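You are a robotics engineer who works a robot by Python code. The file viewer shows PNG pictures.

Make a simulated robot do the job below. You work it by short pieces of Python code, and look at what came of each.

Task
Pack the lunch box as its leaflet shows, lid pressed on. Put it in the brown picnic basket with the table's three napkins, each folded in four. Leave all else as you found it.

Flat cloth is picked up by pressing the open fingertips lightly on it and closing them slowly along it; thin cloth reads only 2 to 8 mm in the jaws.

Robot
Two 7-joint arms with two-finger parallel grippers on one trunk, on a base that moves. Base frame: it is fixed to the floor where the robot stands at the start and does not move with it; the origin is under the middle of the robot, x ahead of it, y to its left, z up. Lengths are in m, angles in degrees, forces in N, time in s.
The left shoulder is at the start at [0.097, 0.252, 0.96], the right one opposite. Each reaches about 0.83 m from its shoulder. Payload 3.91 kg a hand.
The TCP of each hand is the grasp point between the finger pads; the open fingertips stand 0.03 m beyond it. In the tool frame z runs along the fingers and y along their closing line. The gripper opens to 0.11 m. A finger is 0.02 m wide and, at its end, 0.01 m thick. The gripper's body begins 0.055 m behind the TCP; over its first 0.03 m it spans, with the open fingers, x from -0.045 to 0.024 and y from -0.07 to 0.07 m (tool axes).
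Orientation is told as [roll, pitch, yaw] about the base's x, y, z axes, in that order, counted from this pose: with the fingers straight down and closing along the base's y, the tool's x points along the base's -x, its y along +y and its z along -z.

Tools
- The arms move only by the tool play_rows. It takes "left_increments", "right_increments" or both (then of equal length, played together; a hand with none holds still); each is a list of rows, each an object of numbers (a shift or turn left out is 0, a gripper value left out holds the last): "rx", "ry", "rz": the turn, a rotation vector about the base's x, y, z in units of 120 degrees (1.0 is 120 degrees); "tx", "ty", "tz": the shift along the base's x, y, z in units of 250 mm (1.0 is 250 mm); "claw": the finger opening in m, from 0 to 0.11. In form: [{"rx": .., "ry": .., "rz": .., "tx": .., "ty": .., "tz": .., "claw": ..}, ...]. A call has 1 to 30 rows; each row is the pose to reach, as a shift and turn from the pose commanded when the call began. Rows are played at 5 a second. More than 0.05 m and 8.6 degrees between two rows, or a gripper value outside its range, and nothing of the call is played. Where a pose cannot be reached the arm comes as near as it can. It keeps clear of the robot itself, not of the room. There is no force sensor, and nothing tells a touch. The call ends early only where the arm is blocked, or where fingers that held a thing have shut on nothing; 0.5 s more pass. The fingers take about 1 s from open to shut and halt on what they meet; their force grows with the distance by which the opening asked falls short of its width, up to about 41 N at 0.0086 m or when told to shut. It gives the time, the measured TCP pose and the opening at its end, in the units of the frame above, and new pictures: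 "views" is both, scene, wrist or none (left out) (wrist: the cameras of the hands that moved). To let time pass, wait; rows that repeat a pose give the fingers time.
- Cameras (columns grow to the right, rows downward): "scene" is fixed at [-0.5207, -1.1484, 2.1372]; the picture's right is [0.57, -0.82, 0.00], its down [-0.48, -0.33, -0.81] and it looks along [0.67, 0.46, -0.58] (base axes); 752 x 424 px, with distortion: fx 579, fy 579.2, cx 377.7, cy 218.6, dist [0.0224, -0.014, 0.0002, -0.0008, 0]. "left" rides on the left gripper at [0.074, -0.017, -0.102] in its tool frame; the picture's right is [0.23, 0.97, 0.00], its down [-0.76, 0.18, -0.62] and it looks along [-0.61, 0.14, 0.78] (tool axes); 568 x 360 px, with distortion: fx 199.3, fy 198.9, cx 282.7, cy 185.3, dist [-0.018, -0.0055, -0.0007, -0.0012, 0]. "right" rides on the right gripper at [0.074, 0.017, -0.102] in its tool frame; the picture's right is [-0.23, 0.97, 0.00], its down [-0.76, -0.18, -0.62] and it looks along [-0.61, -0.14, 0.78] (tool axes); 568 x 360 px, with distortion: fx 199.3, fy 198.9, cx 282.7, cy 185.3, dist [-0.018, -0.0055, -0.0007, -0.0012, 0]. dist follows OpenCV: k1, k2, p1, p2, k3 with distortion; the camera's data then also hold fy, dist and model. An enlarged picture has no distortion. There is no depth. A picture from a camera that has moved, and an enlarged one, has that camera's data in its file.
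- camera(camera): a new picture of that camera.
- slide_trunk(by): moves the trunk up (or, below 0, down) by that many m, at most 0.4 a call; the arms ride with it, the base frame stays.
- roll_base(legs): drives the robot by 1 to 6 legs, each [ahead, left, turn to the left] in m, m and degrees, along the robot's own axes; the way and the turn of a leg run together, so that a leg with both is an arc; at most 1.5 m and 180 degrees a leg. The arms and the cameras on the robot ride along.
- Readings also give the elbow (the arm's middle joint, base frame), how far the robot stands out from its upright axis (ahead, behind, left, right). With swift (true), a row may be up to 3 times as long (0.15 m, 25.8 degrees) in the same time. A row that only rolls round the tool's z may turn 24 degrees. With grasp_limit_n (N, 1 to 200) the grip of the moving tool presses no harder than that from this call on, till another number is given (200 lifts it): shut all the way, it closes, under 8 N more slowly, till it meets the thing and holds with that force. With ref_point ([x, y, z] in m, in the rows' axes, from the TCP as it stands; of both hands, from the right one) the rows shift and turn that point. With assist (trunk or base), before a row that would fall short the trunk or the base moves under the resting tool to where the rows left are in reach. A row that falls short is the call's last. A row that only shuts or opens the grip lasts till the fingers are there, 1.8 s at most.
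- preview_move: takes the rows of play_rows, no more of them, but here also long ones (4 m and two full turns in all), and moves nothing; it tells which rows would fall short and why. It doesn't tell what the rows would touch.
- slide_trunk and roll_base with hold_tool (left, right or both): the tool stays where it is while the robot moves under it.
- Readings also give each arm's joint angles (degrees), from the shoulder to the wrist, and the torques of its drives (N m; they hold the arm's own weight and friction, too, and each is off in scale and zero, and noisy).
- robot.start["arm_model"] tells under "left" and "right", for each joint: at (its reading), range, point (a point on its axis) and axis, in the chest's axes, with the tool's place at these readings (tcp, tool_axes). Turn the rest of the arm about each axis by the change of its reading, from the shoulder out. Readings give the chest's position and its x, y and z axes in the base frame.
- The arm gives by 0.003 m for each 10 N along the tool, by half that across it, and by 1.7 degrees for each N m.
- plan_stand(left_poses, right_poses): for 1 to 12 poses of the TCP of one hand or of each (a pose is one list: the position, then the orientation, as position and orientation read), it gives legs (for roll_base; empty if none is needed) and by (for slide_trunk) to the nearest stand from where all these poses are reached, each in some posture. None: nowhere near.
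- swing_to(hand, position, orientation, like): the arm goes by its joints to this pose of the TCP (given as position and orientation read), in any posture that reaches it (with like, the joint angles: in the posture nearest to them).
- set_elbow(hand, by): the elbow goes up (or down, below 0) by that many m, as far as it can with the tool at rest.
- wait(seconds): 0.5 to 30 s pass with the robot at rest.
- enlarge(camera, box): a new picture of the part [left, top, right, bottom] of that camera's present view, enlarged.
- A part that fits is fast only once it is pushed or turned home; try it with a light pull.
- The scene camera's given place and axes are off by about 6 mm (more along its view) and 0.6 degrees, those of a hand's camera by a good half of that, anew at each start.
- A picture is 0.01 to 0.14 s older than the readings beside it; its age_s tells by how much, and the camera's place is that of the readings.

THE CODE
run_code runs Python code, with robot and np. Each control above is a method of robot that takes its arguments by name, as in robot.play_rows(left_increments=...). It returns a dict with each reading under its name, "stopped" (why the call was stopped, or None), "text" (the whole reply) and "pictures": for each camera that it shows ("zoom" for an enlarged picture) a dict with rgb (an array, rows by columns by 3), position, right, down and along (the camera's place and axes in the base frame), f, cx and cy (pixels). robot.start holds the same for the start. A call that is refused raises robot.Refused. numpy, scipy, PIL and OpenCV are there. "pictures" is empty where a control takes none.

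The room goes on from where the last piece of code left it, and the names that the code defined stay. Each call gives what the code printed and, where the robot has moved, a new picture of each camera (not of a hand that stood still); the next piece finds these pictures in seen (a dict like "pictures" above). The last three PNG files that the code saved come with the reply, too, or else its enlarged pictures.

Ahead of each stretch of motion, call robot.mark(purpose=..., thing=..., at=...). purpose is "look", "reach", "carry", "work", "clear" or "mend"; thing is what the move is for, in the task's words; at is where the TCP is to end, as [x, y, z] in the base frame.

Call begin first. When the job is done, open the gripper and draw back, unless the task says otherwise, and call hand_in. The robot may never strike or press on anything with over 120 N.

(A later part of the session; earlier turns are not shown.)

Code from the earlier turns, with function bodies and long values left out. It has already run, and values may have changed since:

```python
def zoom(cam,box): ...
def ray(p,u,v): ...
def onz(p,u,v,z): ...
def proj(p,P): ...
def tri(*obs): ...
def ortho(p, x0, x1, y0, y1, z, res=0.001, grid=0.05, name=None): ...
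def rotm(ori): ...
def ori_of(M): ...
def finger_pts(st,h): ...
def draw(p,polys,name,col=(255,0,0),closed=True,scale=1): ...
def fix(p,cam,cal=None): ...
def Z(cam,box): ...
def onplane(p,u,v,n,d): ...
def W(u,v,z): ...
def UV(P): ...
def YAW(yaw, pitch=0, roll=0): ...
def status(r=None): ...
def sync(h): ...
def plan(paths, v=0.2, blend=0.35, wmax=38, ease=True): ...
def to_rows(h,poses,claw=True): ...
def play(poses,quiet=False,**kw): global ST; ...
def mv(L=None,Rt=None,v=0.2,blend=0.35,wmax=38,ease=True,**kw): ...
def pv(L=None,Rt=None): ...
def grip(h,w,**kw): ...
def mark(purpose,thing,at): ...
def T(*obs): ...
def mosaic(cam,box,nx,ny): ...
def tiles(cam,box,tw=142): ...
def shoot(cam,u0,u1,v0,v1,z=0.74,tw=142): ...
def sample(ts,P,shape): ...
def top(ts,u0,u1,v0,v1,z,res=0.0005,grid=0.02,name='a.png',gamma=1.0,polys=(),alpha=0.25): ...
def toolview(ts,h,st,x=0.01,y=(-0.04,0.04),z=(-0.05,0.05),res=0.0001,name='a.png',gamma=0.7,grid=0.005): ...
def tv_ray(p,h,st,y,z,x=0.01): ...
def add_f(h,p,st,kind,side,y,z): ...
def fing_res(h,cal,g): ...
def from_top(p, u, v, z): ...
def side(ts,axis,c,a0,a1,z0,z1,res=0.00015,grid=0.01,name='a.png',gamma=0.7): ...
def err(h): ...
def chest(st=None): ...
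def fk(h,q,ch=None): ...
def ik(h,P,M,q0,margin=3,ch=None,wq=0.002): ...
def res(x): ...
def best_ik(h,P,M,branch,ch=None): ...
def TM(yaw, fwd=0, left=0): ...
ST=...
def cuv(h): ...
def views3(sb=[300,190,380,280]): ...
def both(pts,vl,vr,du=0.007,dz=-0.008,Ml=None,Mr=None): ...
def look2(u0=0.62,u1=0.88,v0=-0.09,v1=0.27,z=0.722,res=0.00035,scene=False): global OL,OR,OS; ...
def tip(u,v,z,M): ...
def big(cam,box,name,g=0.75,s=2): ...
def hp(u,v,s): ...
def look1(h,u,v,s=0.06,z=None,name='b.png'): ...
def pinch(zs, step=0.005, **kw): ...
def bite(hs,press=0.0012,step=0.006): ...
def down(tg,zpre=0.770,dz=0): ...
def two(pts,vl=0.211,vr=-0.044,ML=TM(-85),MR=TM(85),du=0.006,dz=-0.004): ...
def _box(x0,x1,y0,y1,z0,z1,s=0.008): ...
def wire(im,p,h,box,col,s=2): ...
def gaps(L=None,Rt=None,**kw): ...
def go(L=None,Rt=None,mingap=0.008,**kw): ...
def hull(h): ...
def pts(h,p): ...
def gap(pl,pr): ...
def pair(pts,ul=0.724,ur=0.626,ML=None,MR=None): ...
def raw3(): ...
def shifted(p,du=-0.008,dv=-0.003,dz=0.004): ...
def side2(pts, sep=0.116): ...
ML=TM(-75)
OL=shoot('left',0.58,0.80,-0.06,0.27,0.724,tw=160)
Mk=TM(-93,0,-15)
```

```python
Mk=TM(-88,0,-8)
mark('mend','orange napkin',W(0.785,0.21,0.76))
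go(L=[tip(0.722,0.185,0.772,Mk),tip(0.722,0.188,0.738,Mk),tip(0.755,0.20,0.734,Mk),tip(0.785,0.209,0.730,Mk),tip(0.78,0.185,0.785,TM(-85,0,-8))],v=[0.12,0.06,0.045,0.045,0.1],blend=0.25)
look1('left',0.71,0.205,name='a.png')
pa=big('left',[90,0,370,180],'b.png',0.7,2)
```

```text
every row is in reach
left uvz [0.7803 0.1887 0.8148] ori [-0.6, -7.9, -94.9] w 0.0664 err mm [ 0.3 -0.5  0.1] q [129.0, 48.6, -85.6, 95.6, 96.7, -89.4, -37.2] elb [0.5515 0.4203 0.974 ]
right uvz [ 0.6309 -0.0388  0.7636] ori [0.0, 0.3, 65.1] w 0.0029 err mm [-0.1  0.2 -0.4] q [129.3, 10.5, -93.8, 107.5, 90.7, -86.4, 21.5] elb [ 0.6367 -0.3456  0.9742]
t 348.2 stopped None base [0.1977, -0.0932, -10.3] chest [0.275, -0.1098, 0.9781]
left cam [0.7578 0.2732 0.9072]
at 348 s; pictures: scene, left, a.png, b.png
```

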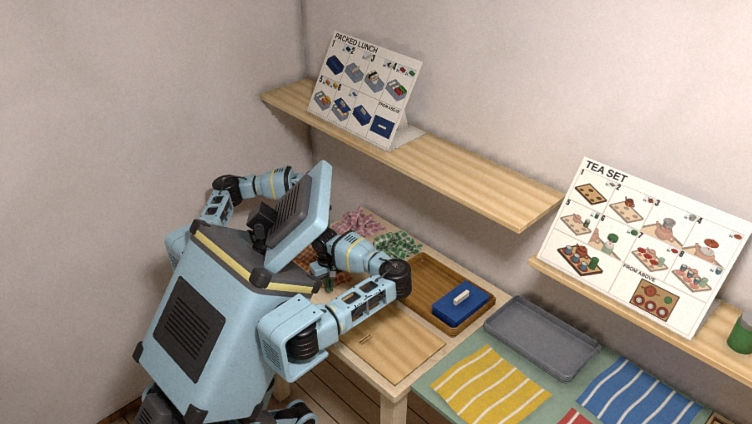

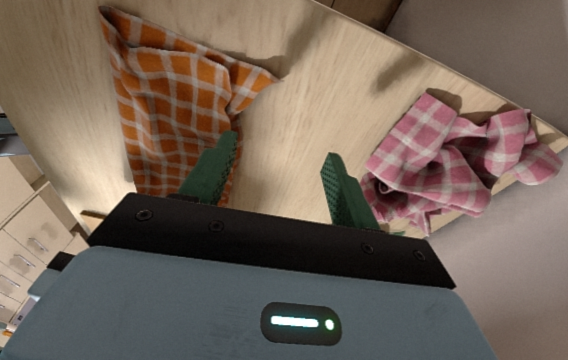

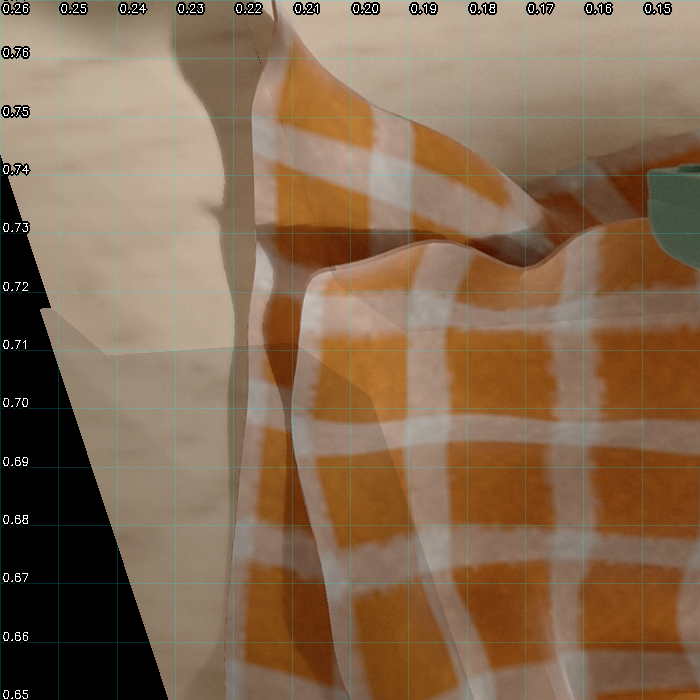

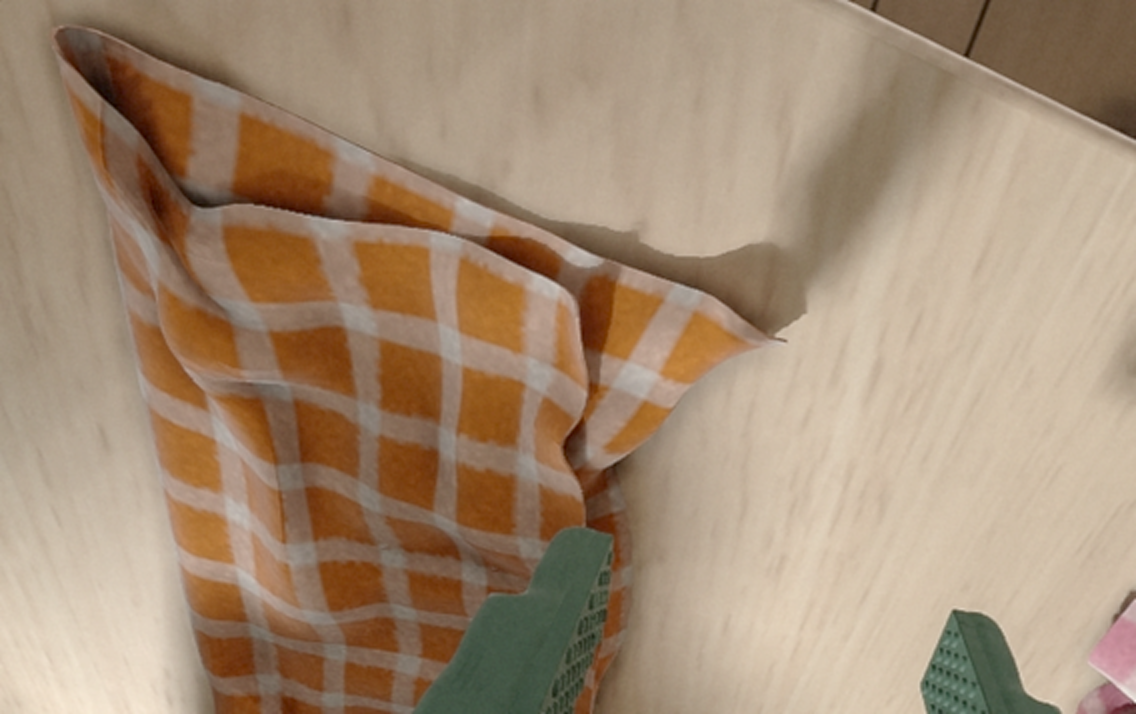

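```python
MRl=TM(50,22,10)
La=tip(0.722,-0.028,0.775,TM(-45)); Ra=tip(0.629,-0.040,0.736,MRl)
print(gap(La+(0.06,),Ra),gap(tip(0.718,-0.028,0.722,TM(-45,-3,3))+(0.06,),Ra))
mark('reach','orange napkin',La[0])
go(L=[tip(0.76,0.08,0.79,TM(-62,0,-3)),tip(0.735,-0.028,0.765,TM(-45))+(0.06,)],Rt=[Ra,Ra],v=0.18,wmax=42)
look1('left',0.72,-0.03,name='a.png')
```

```text
0.029 0.018
hand gap 0.034
every row is in reach
left uvz [ 0.735  -0.0287  0.7946] ori [0.3, 0.2, -55.0] w 0.0603 err mm [-0.  -0.7 -0.4] q [131.9, 17.7, -91.9, 93.8, 93.8, -89.4, 31.4] elb [0.6331 0.2619 0.987 ]
right uvz [ 0.6181 -0.0449  0.7626] ori [-11.0, -21.4, 42.4] w 0.0029 err mm [ 0.3  0.2 -0.8] q [129.4, 14.9, -96.9, 127.0, 63.3, -83.4, 64.2] elb [ 0.6332 -0.3708  0.971 ]
t 350.4 stopped None base [0.1977, -0.0932, -10.3] chest [0.2754, -0.1099, 0.9764]
left cam [0.6716 0.0107 0.8981]
at 350 s; pictures: scene, right, left, a.png
```

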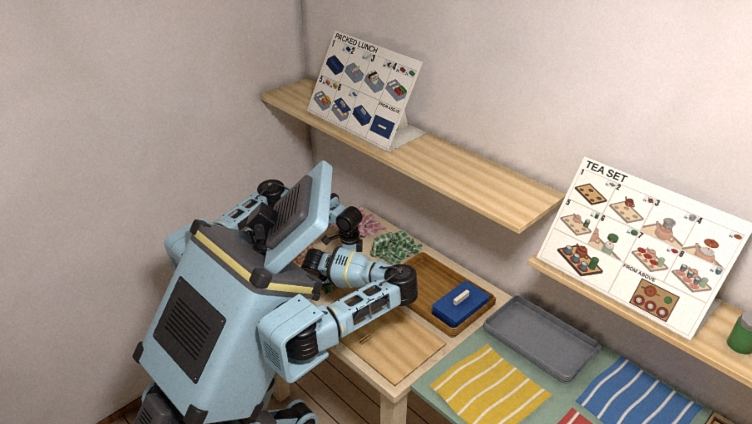

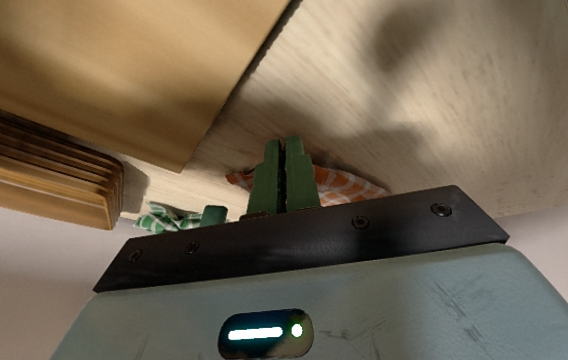

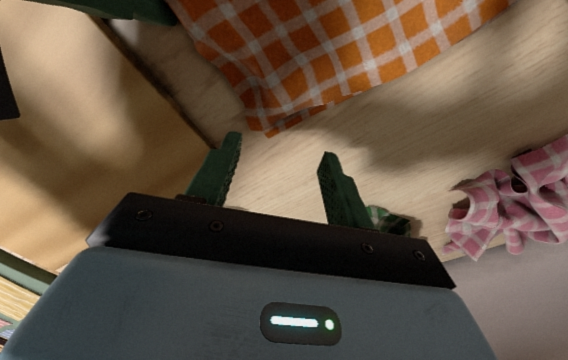

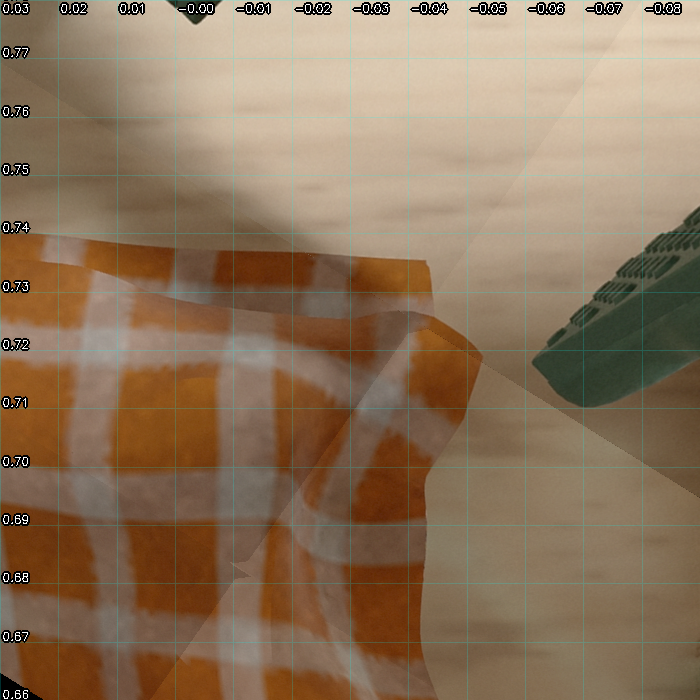

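```python
MLp=TM(-45,-2,2); Rs=tip(0.638,-0.040,0.736,TM(50,26,10)); P=(0.7222,-0.0345); zt=0.722
mark('reach','orange napkin',W(*P,0.752))
go(L=[tip(*P,0.745,MLp)+(0.066,),tip(*P,zt+0.008,MLp),tip(*P,zt,MLp)],Rt=[Rs]*3,v=[0.06,0.05,0.025],blend=0.15,quiet=True)
print(err('left'),ST['left_position'][2])
bite(['left'],step=0.08)
pa=big('left',[215,85,355,195],'a.png',0.7,2)
pb=big('right',[190,130,330,230],'b.png',0.7,2)
```

```text
hand gap 0.015
every row is in reach
[-0.1657 -0.1336  1.0365] 0.753
pinch {'left': (0.0026, array([0.1, 0.1, 0.9]))} 1.4 s
at 353 s; pictures: scene, right, left, a.png, b.png
```

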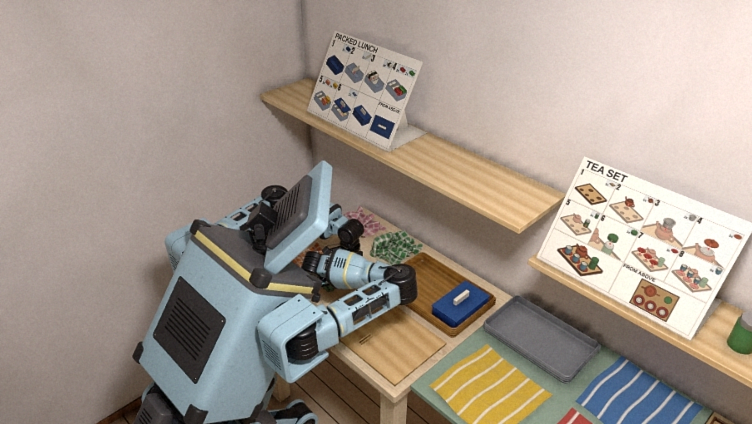

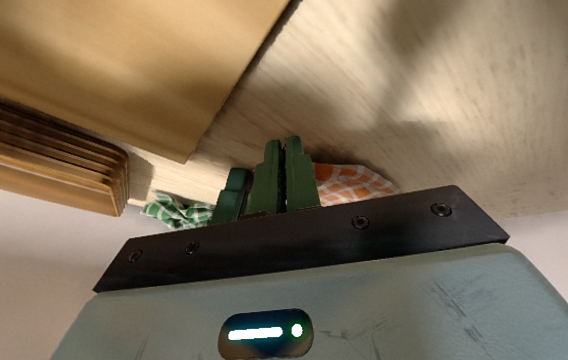

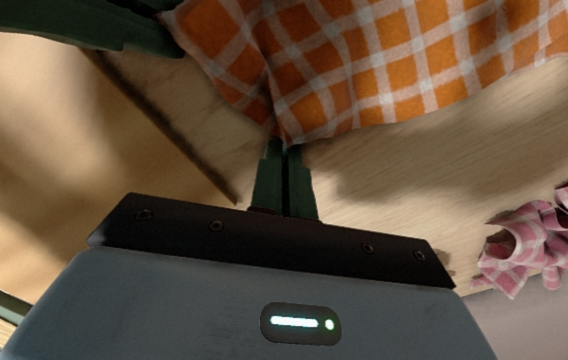

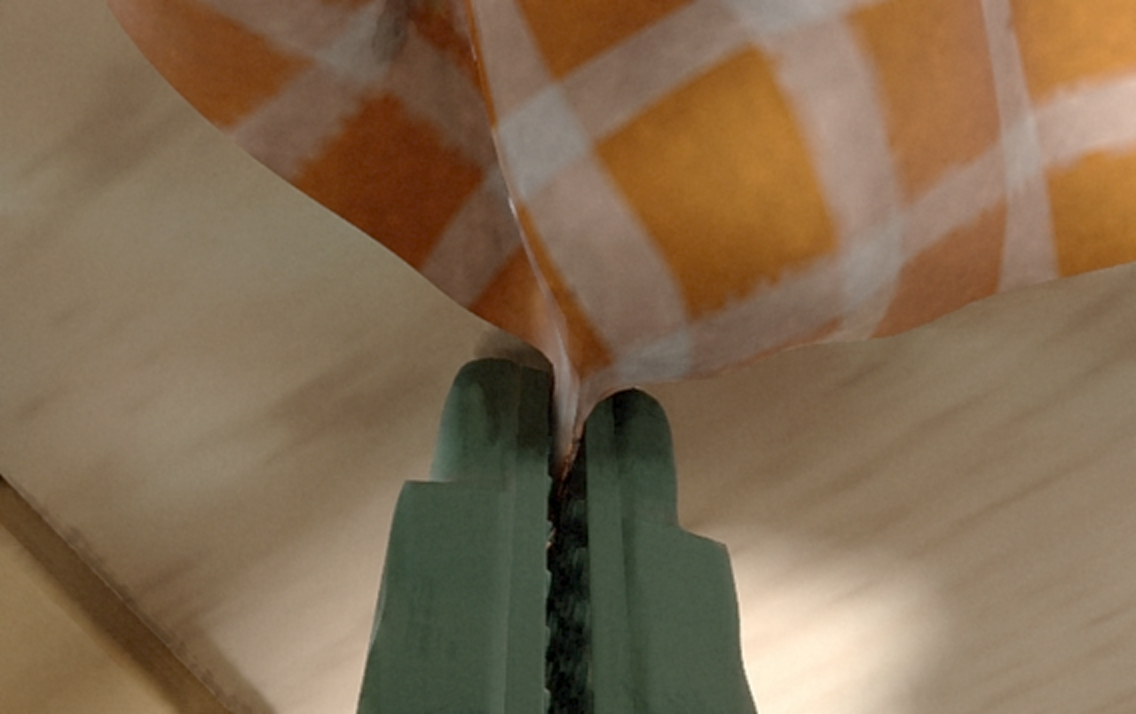

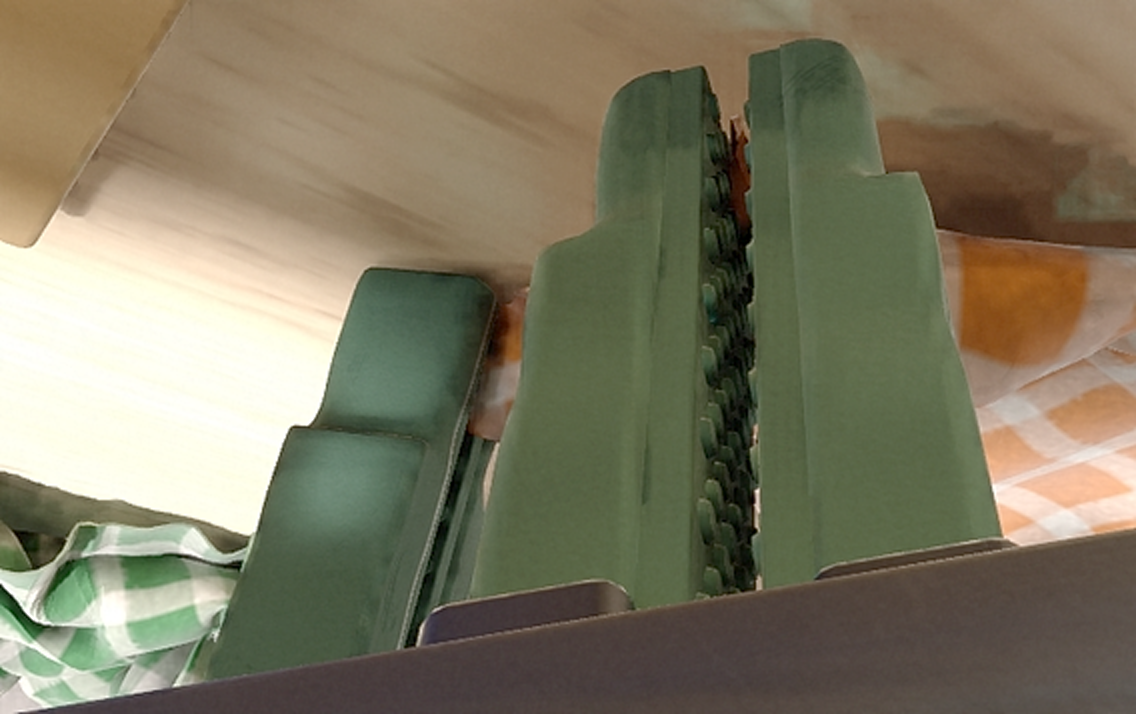

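```python
def fold2(pts,ul=0.724,ur=0.633):
    return dict(L=[tip(ul,v,z,TM(*a)) for v,z,a,b in pts],Rt=[tip(ur,v+0.0,z-0.004,TM(*b)) for v,z,a,b in pts])
mark('work','orange napkin',W(0.627,-0.06,0.845))
go(**fold2([(-0.055,0.77,(-35,-12,-5),(35,20,8)),(-0.145,0.822,(-15,-20,-15),(12,15,4)),(-0.06,0.822,(0,-21,-28),(-5,13,-2))]),v=0.09,wmax=40)
pa=big('left',[190,0,530,230],'c.png',0.7,2)
look2(0.56,0.80,-0.12,0.18)
```

```text
hand gap 0.019
every row is in reach
left uvz [ 0.735  -0.0464  0.8465] ori [-29.3, 20.1, -15.3] w 0.0026 err mm [ 0.7 -0.1 -0.1] q [125.8, 23.0, -80.4, 83.9, 119.1, -83.7, 61.7] elb [0.6268 0.2923 0.957 ]
right uvz [ 0.6262 -0.0581  0.8462] ori [-1.0, -13.2, -14.7] w 0.0029 err mm [-0.   0.8 -1. ] q [136.1, 12.3, -85.0, 116.7, 88.1, -97.5, 108.3] elb [ 0.6313 -0.3557  1.014 ]
t 356.8 stopped None base [0.1977, -0.0932, -10.3] chest [0.2756, -0.1095, 0.9752]
cams [ 0.7027 -0.008   0.9639] [ 0.5379 -0.0364  0.9273]
at 357 s; pictures: scene, right, left, c.png, a.png, b.png
```

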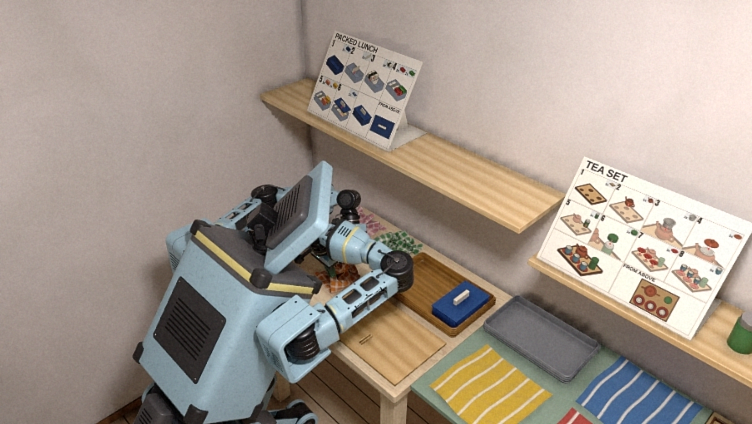

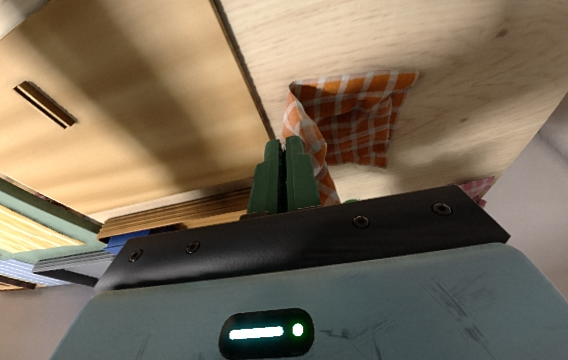

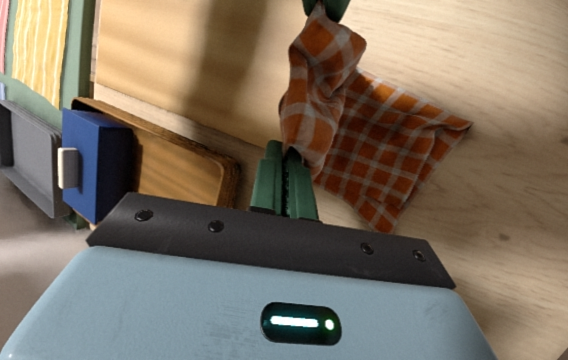

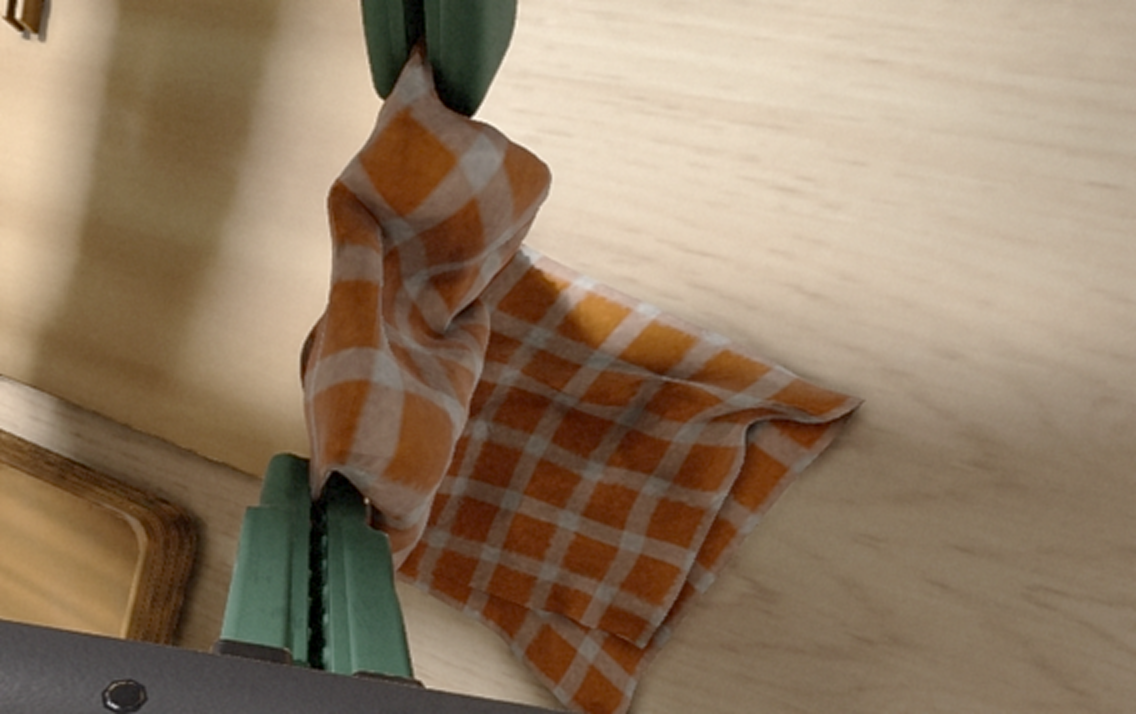

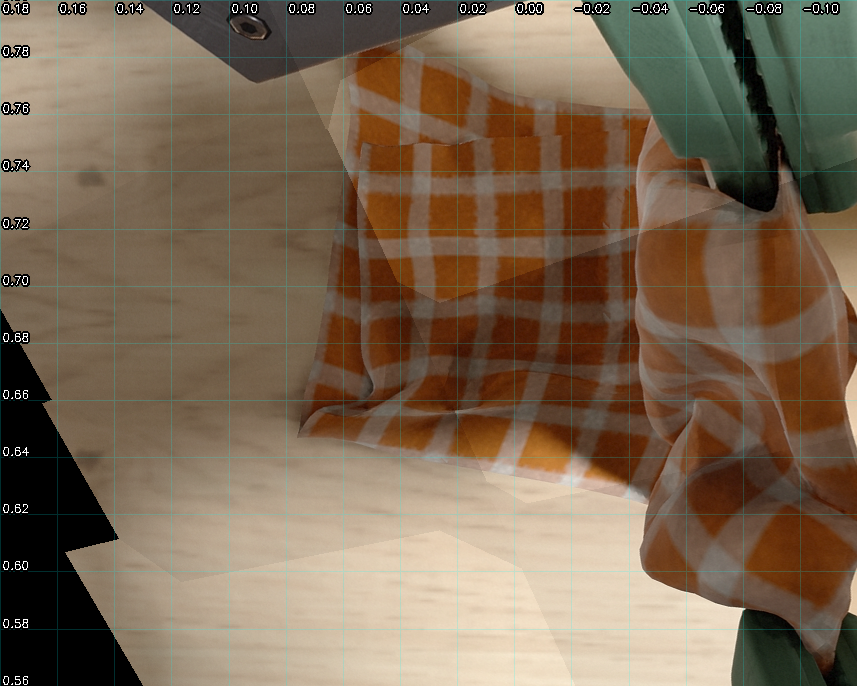

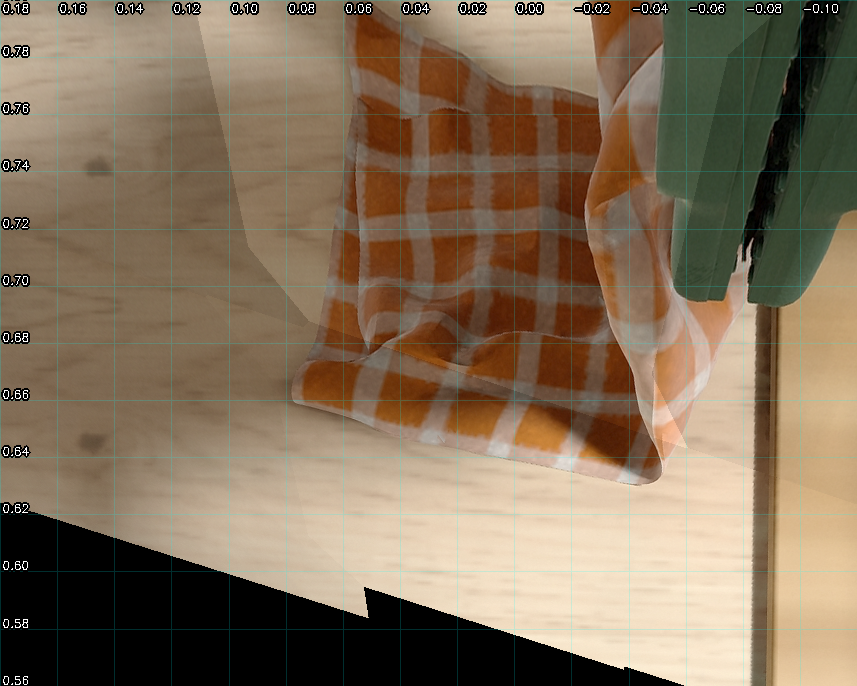

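```python
MLg=TM(0,-20,-42); MRg=TM(-5,12,-12)
mark('work','orange napkin',W(0.642,0.01,0.80))
go(L=[tip(0.734,-0.035,0.803,TM(0,-20,-35)),tip(0.744,-0.008,0.778,MLg),tip(0.747,0.003,0.772,MLg)],
   Rt=[tip(0.637,-0.028,0.80,TM(-5,12,-7)),tip(0.646,0.005,0.776,MRg),tip(0.649,0.022,0.772,TM(-5,12,-9))+(0.022,)],v=[0.08,0.08,0.03],blend=0.2)
pa=big('left',[190,0,480,220],'c.png',0.7,2)
look2(0.58,0.82,-0.12,0.18)
```

```text
hand gap 0.029
every row is in reach
left uvz [0.7569 0.0229 0.7925] ori [-43.6, 18.2, -17.4] w 0.0026 err mm [ 0.6  0.2 -0.1] q [113.6, 35.1, -74.9, 85.3, 121.0, -77.7, 45.8] elb [0.5909 0.357  0.899 ]
right uvz [0.6426 0.0272 0.8003] ori [-8.2, -12.3, -13.7] w 0.0215 err mm [-0.1  0.5 -0.7] q [134.0, -5.9, -91.8, 95.3, 86.2, -98.0, 104.7] elb [ 0.631  -0.2501  0.997 ]
t 359.0 stopped None base [0.1977, -0.0932, -10.3] chest [0.2757, -0.1099, 0.9744]
cams [0.7214 0.0861 0.897 ] [0.5571 0.06   0.8801]
at 359 s; pictures: scene, right, left, c.png, a.png, b.png
```

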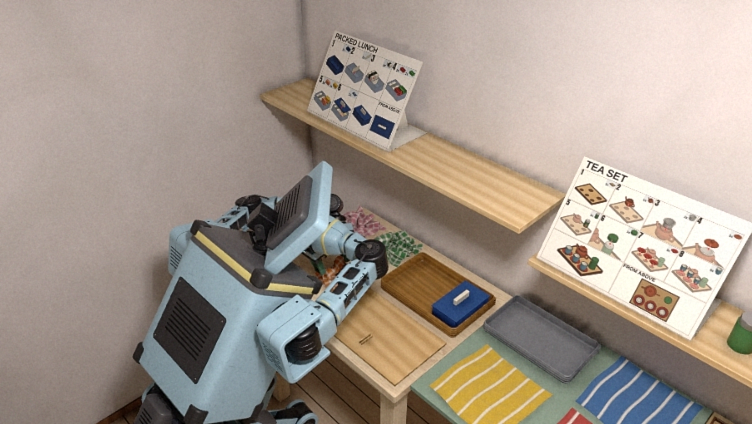

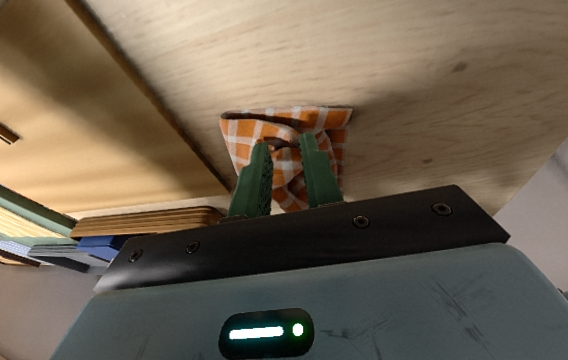

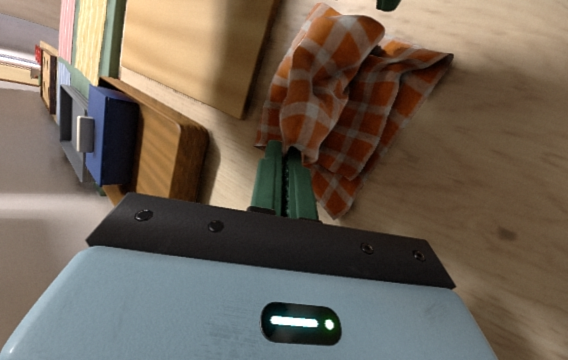

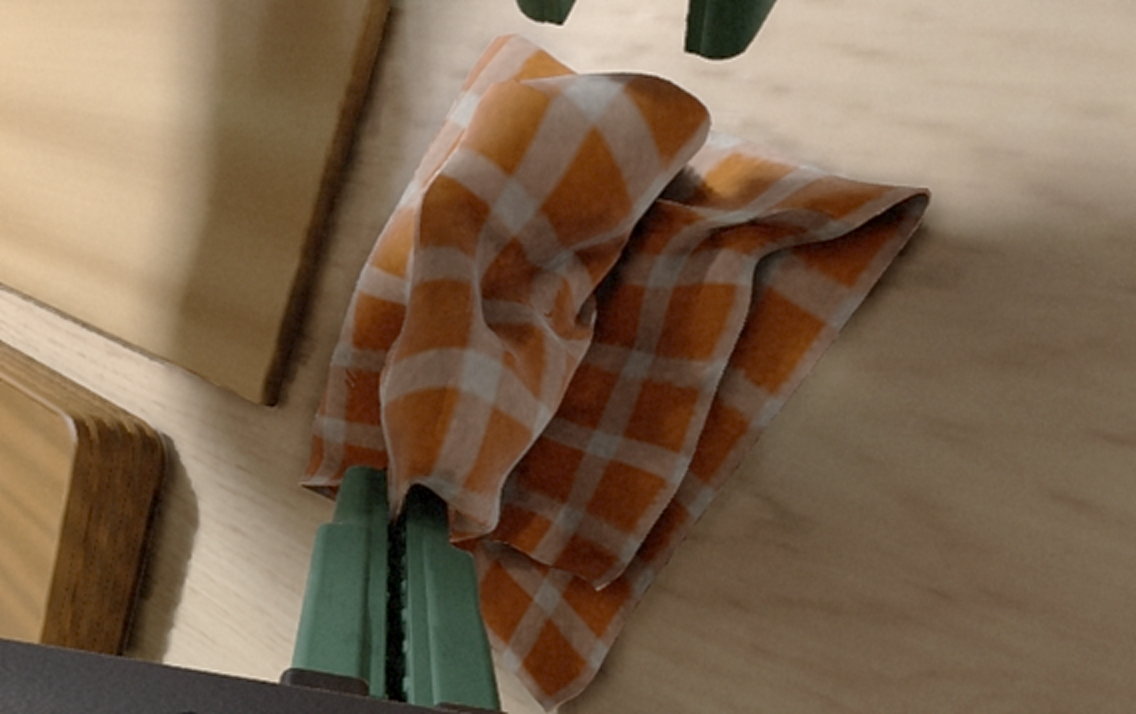

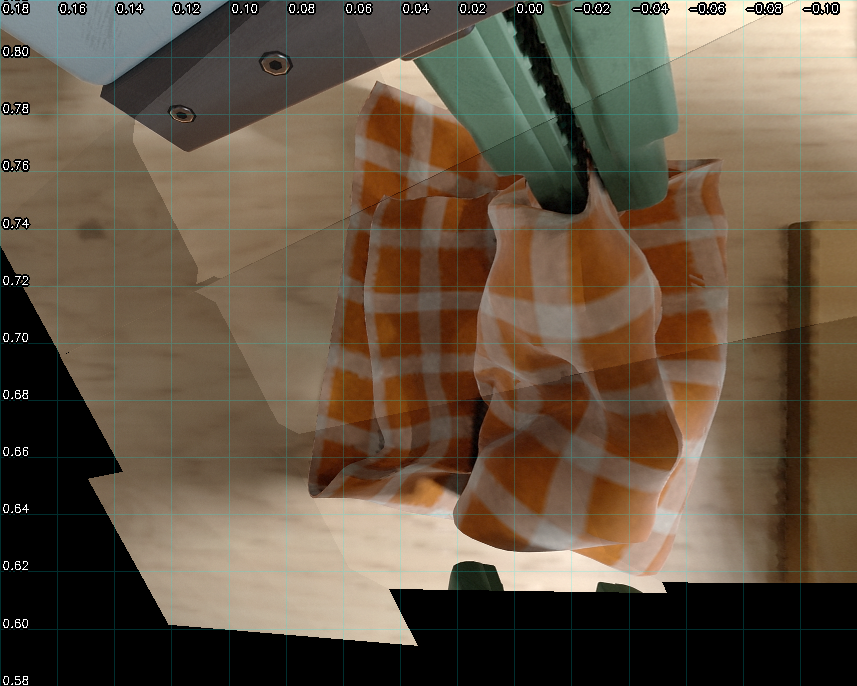

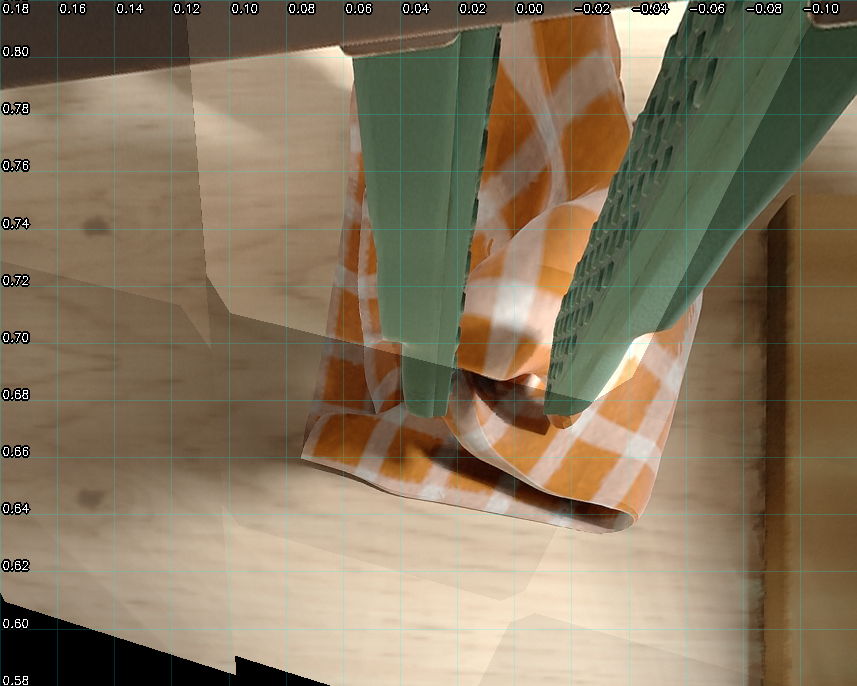

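```python
pa=big('left',[280,0,400,80],'a.png',0.7,2)
pb=big('right',[220,95,340,175],'b.png',0.7,2)
pc=big('scene',[305,255,350,295],'c.png',0.8,1.5)
```

```text
at 359 s; pictures: a.png, b.png, c.png
```

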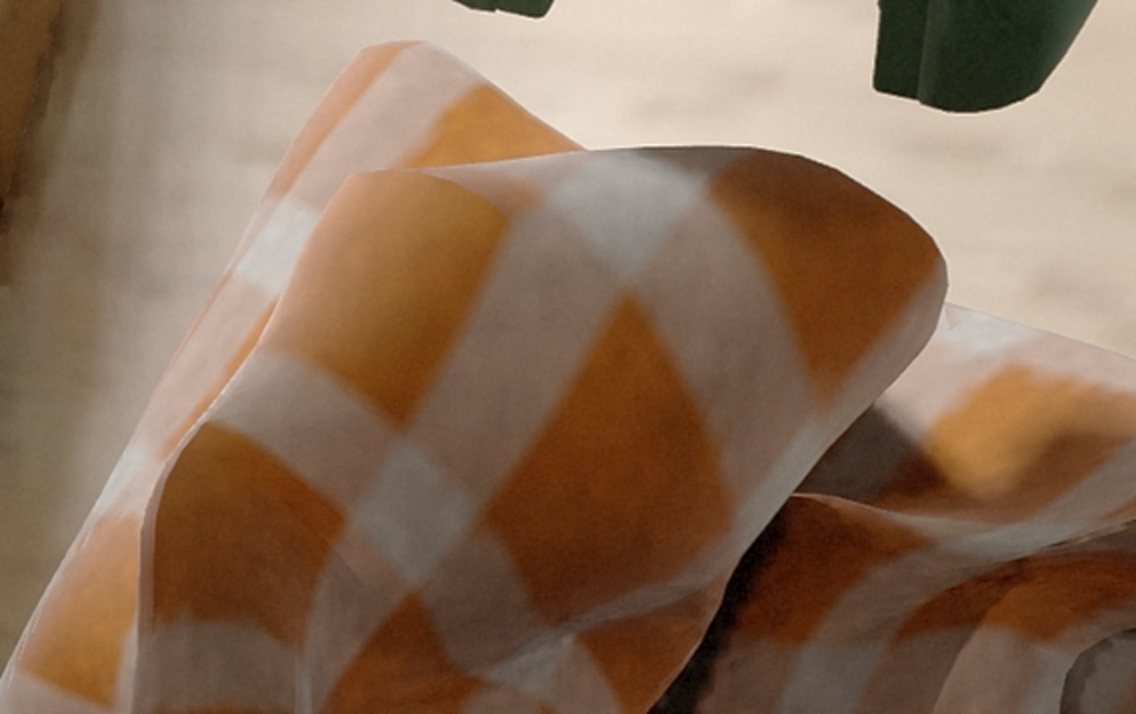

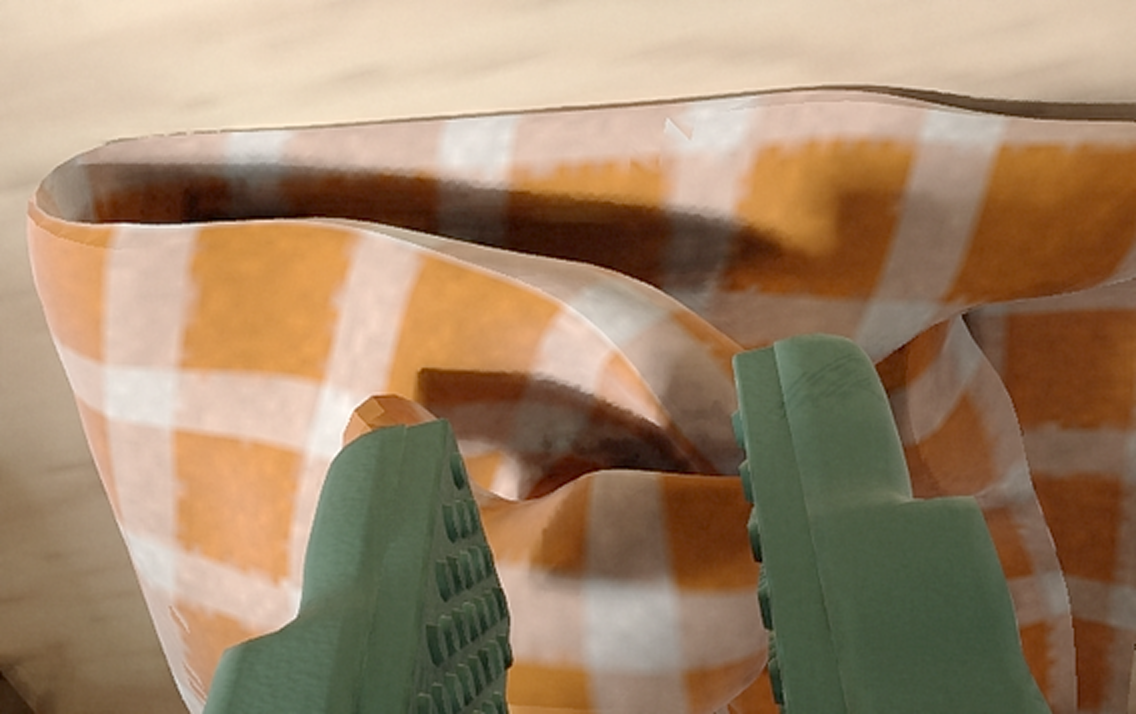

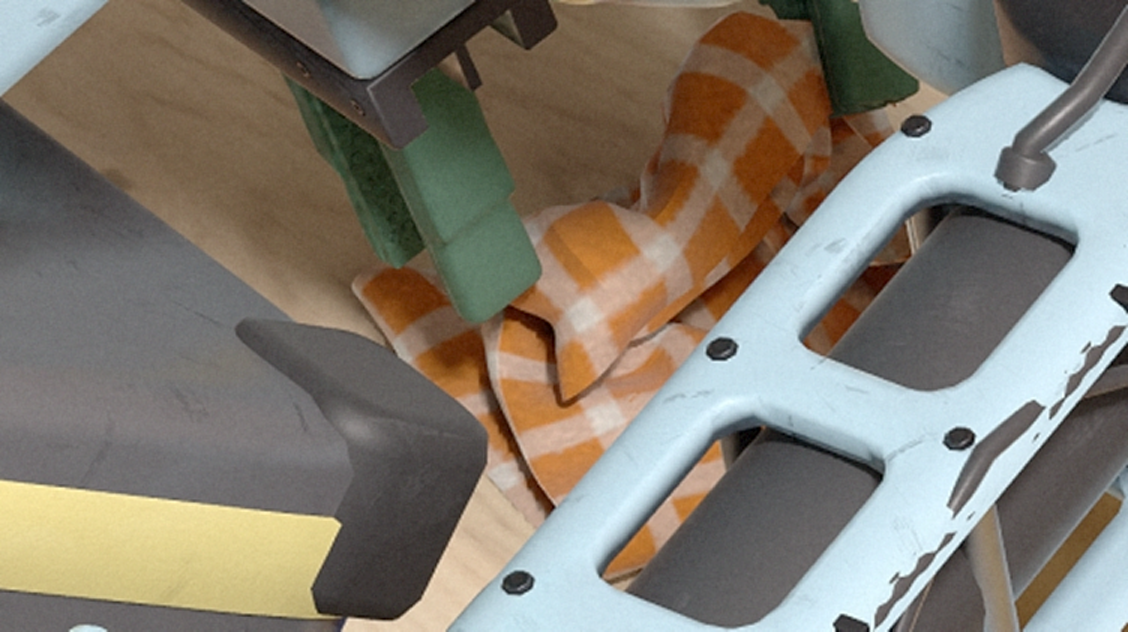

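```python
mark('mend','orange napkin',W(0.735,-0.13,0.795))
go(L=[tip(0.735,-0.06,0.785,TM(-8,-20,-32)),tip(0.724,-0.145,0.765,TM(-20,-20,-22))],Rt=[tip(0.63,-0.05,0.80,TM(15,10,0))+(0.035,),tip(0.615,-0.15,0.785,TM(45,7,6))+(0.05,)],v=0.09,wmax=42)
pa=big('left',[190,0,480,220],'c.png',0.7,2)
look2(0.56,0.80,-0.21,0.09)
```

```text
hand gap 0.03
every row is in reach
left uvz [ 0.7347 -0.1346  0.7916] ori [-27.7, 10.7, -32.8] w 0.0026 err mm [ 0.7 -0.6  0.5] q [122.5, 6.9, -82.9, 72.0, 110.3, -83.1, 44.2] elb [0.6411 0.1993 0.936 ]
right uvz [ 0.611  -0.1534  0.814 ] ori [-0.8, -9.2, 35.1] w 0.0505 err mm [-0.3 -0.3 -0.6] q [130.0, 35.0, -84.3, 131.5, 88.3, -88.8, 51.2] elb [ 0.5925 -0.4805  0.9769]
t 361.9 stopped None base [0.1977, -0.0932, -10.3] chest [0.2755, -0.1097, 0.975]
cams [ 0.6976 -0.0837  0.9024] [ 0.5414 -0.2031  0.901 ]
at 362 s; pictures: scene, right, left, c.png, a.png, b.png
```

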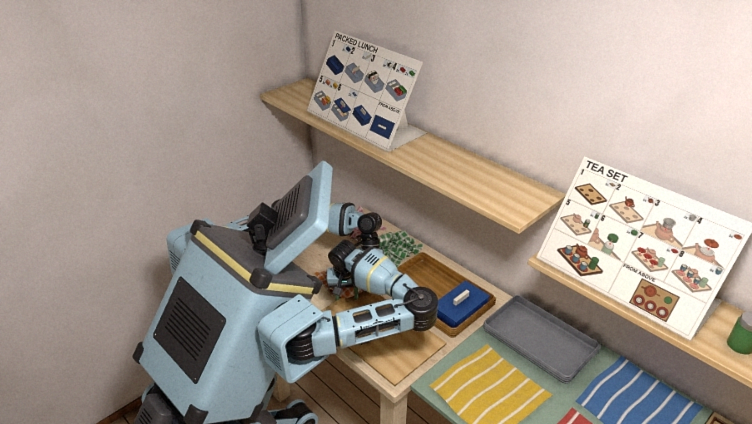

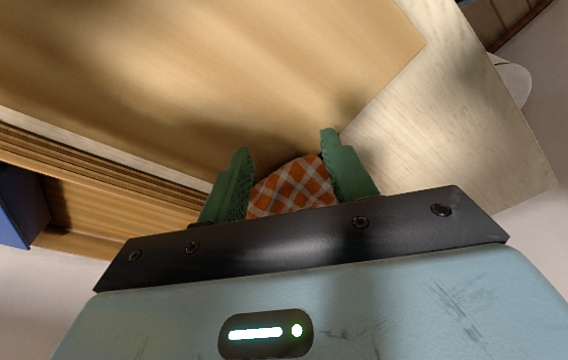

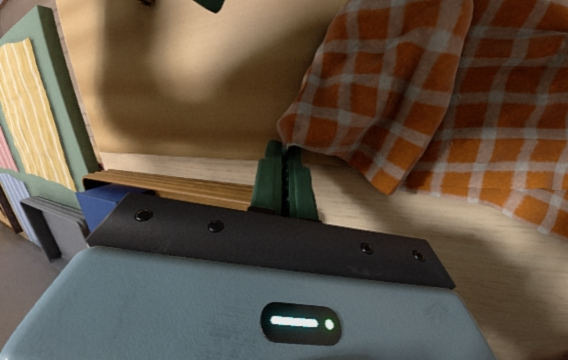

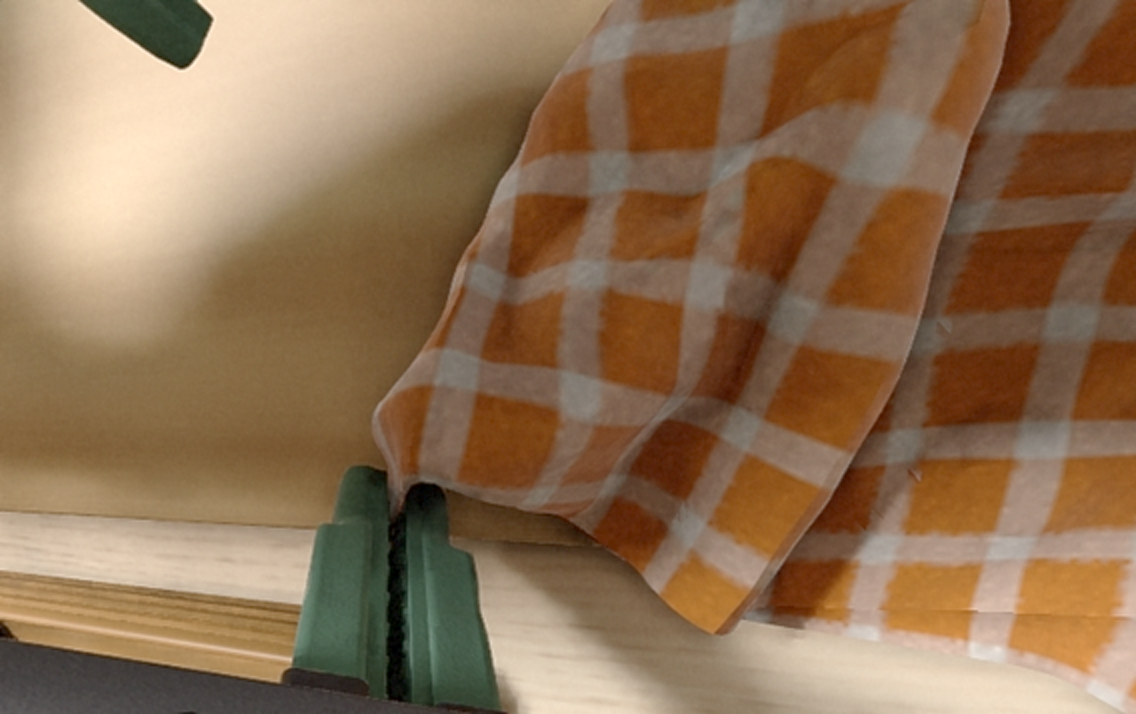

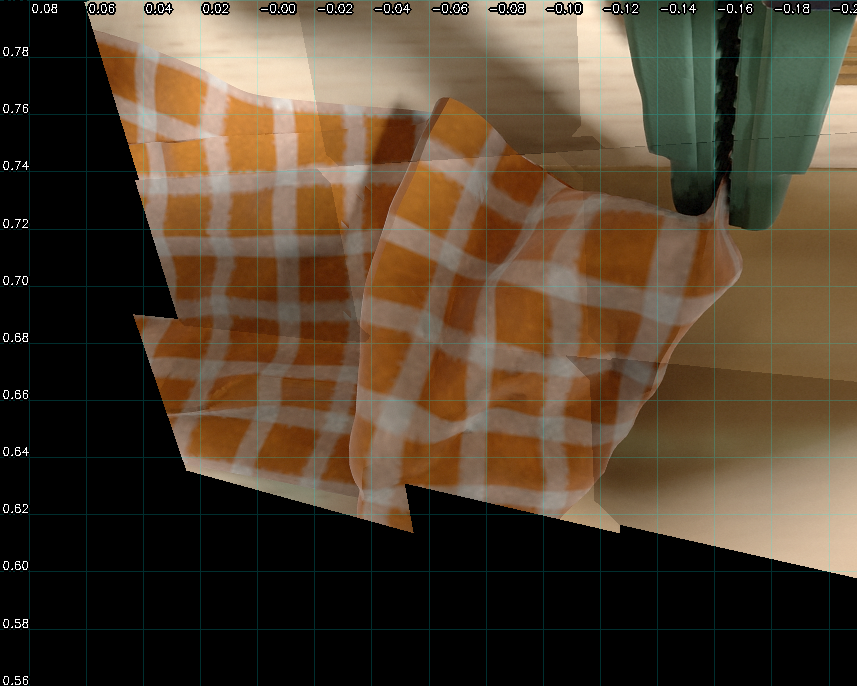

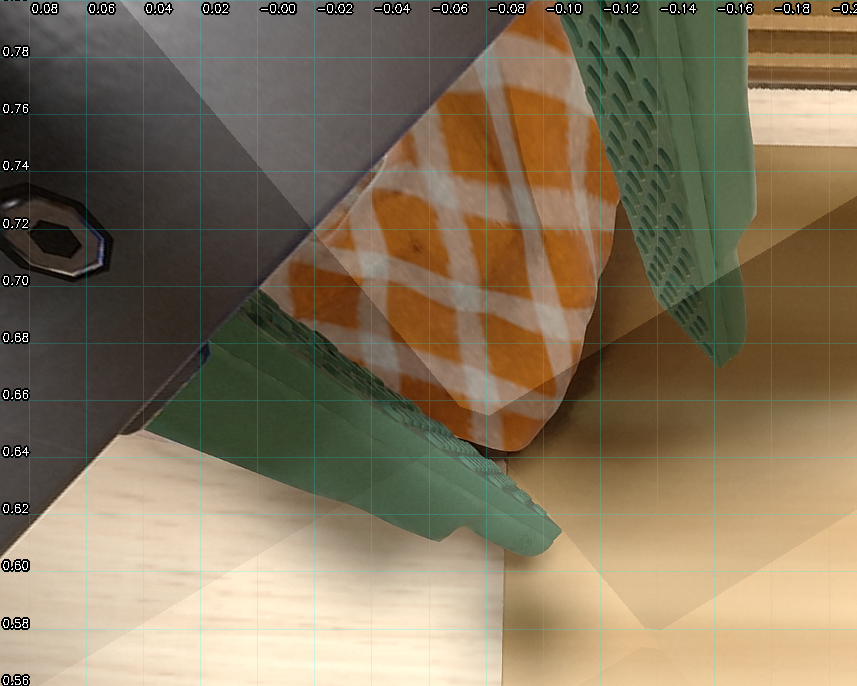

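```python
mark('mend','orange napkin',W(0.735,-0.2,0.82))
go(L=[tip(0.724,-0.215,0.795,TM(-25,-14,-28))],Rt=[tip(0.62,-0.20,0.80,TM(25,9,4))],v=0.09,wmax=42)
pa=big('left',[190,0,520,220],'c.png',0.7,2)
pb=big('right',[200,60,440,220],'a.png',0.7,2)
OR=shoot('right',0.56,0.80,-0.24,0.09,0.724,tw=160); _=top(OR,0.56,0.80,-0.24,0.09,0.724,res=0.00035,name='b.png',alpha=0.18,gamma=0.8)
```

```text
hand gap 0.024
every row is in reach
left uvz [ 0.7311 -0.2014  0.8207] ori [-31.1, 0.8, -35.4] w 0.0026 err mm [ 0.1 -0.4  0.1] q [124.6, 0.3, -81.4, 70.1, 107.1, -75.8, 42.8] elb [0.6406 0.1618 0.9489]
right uvz [ 0.616  -0.2021  0.8292] ori [-0.2, -9.6, 15.0] w 0.0505 err mm [ 0.6 -0.  -0.4] q [132.5, 43.5, -83.6, 134.5, 90.4, -90.7, 65.8] elb [ 0.5639 -0.521   0.9879]
t 363.5 stopped None base [0.1977, -0.0932, -10.3] chest [0.2755, -0.1097, 0.9752]
at 363 s; pictures: scene, right, left, c.png, a.png, b.png
```

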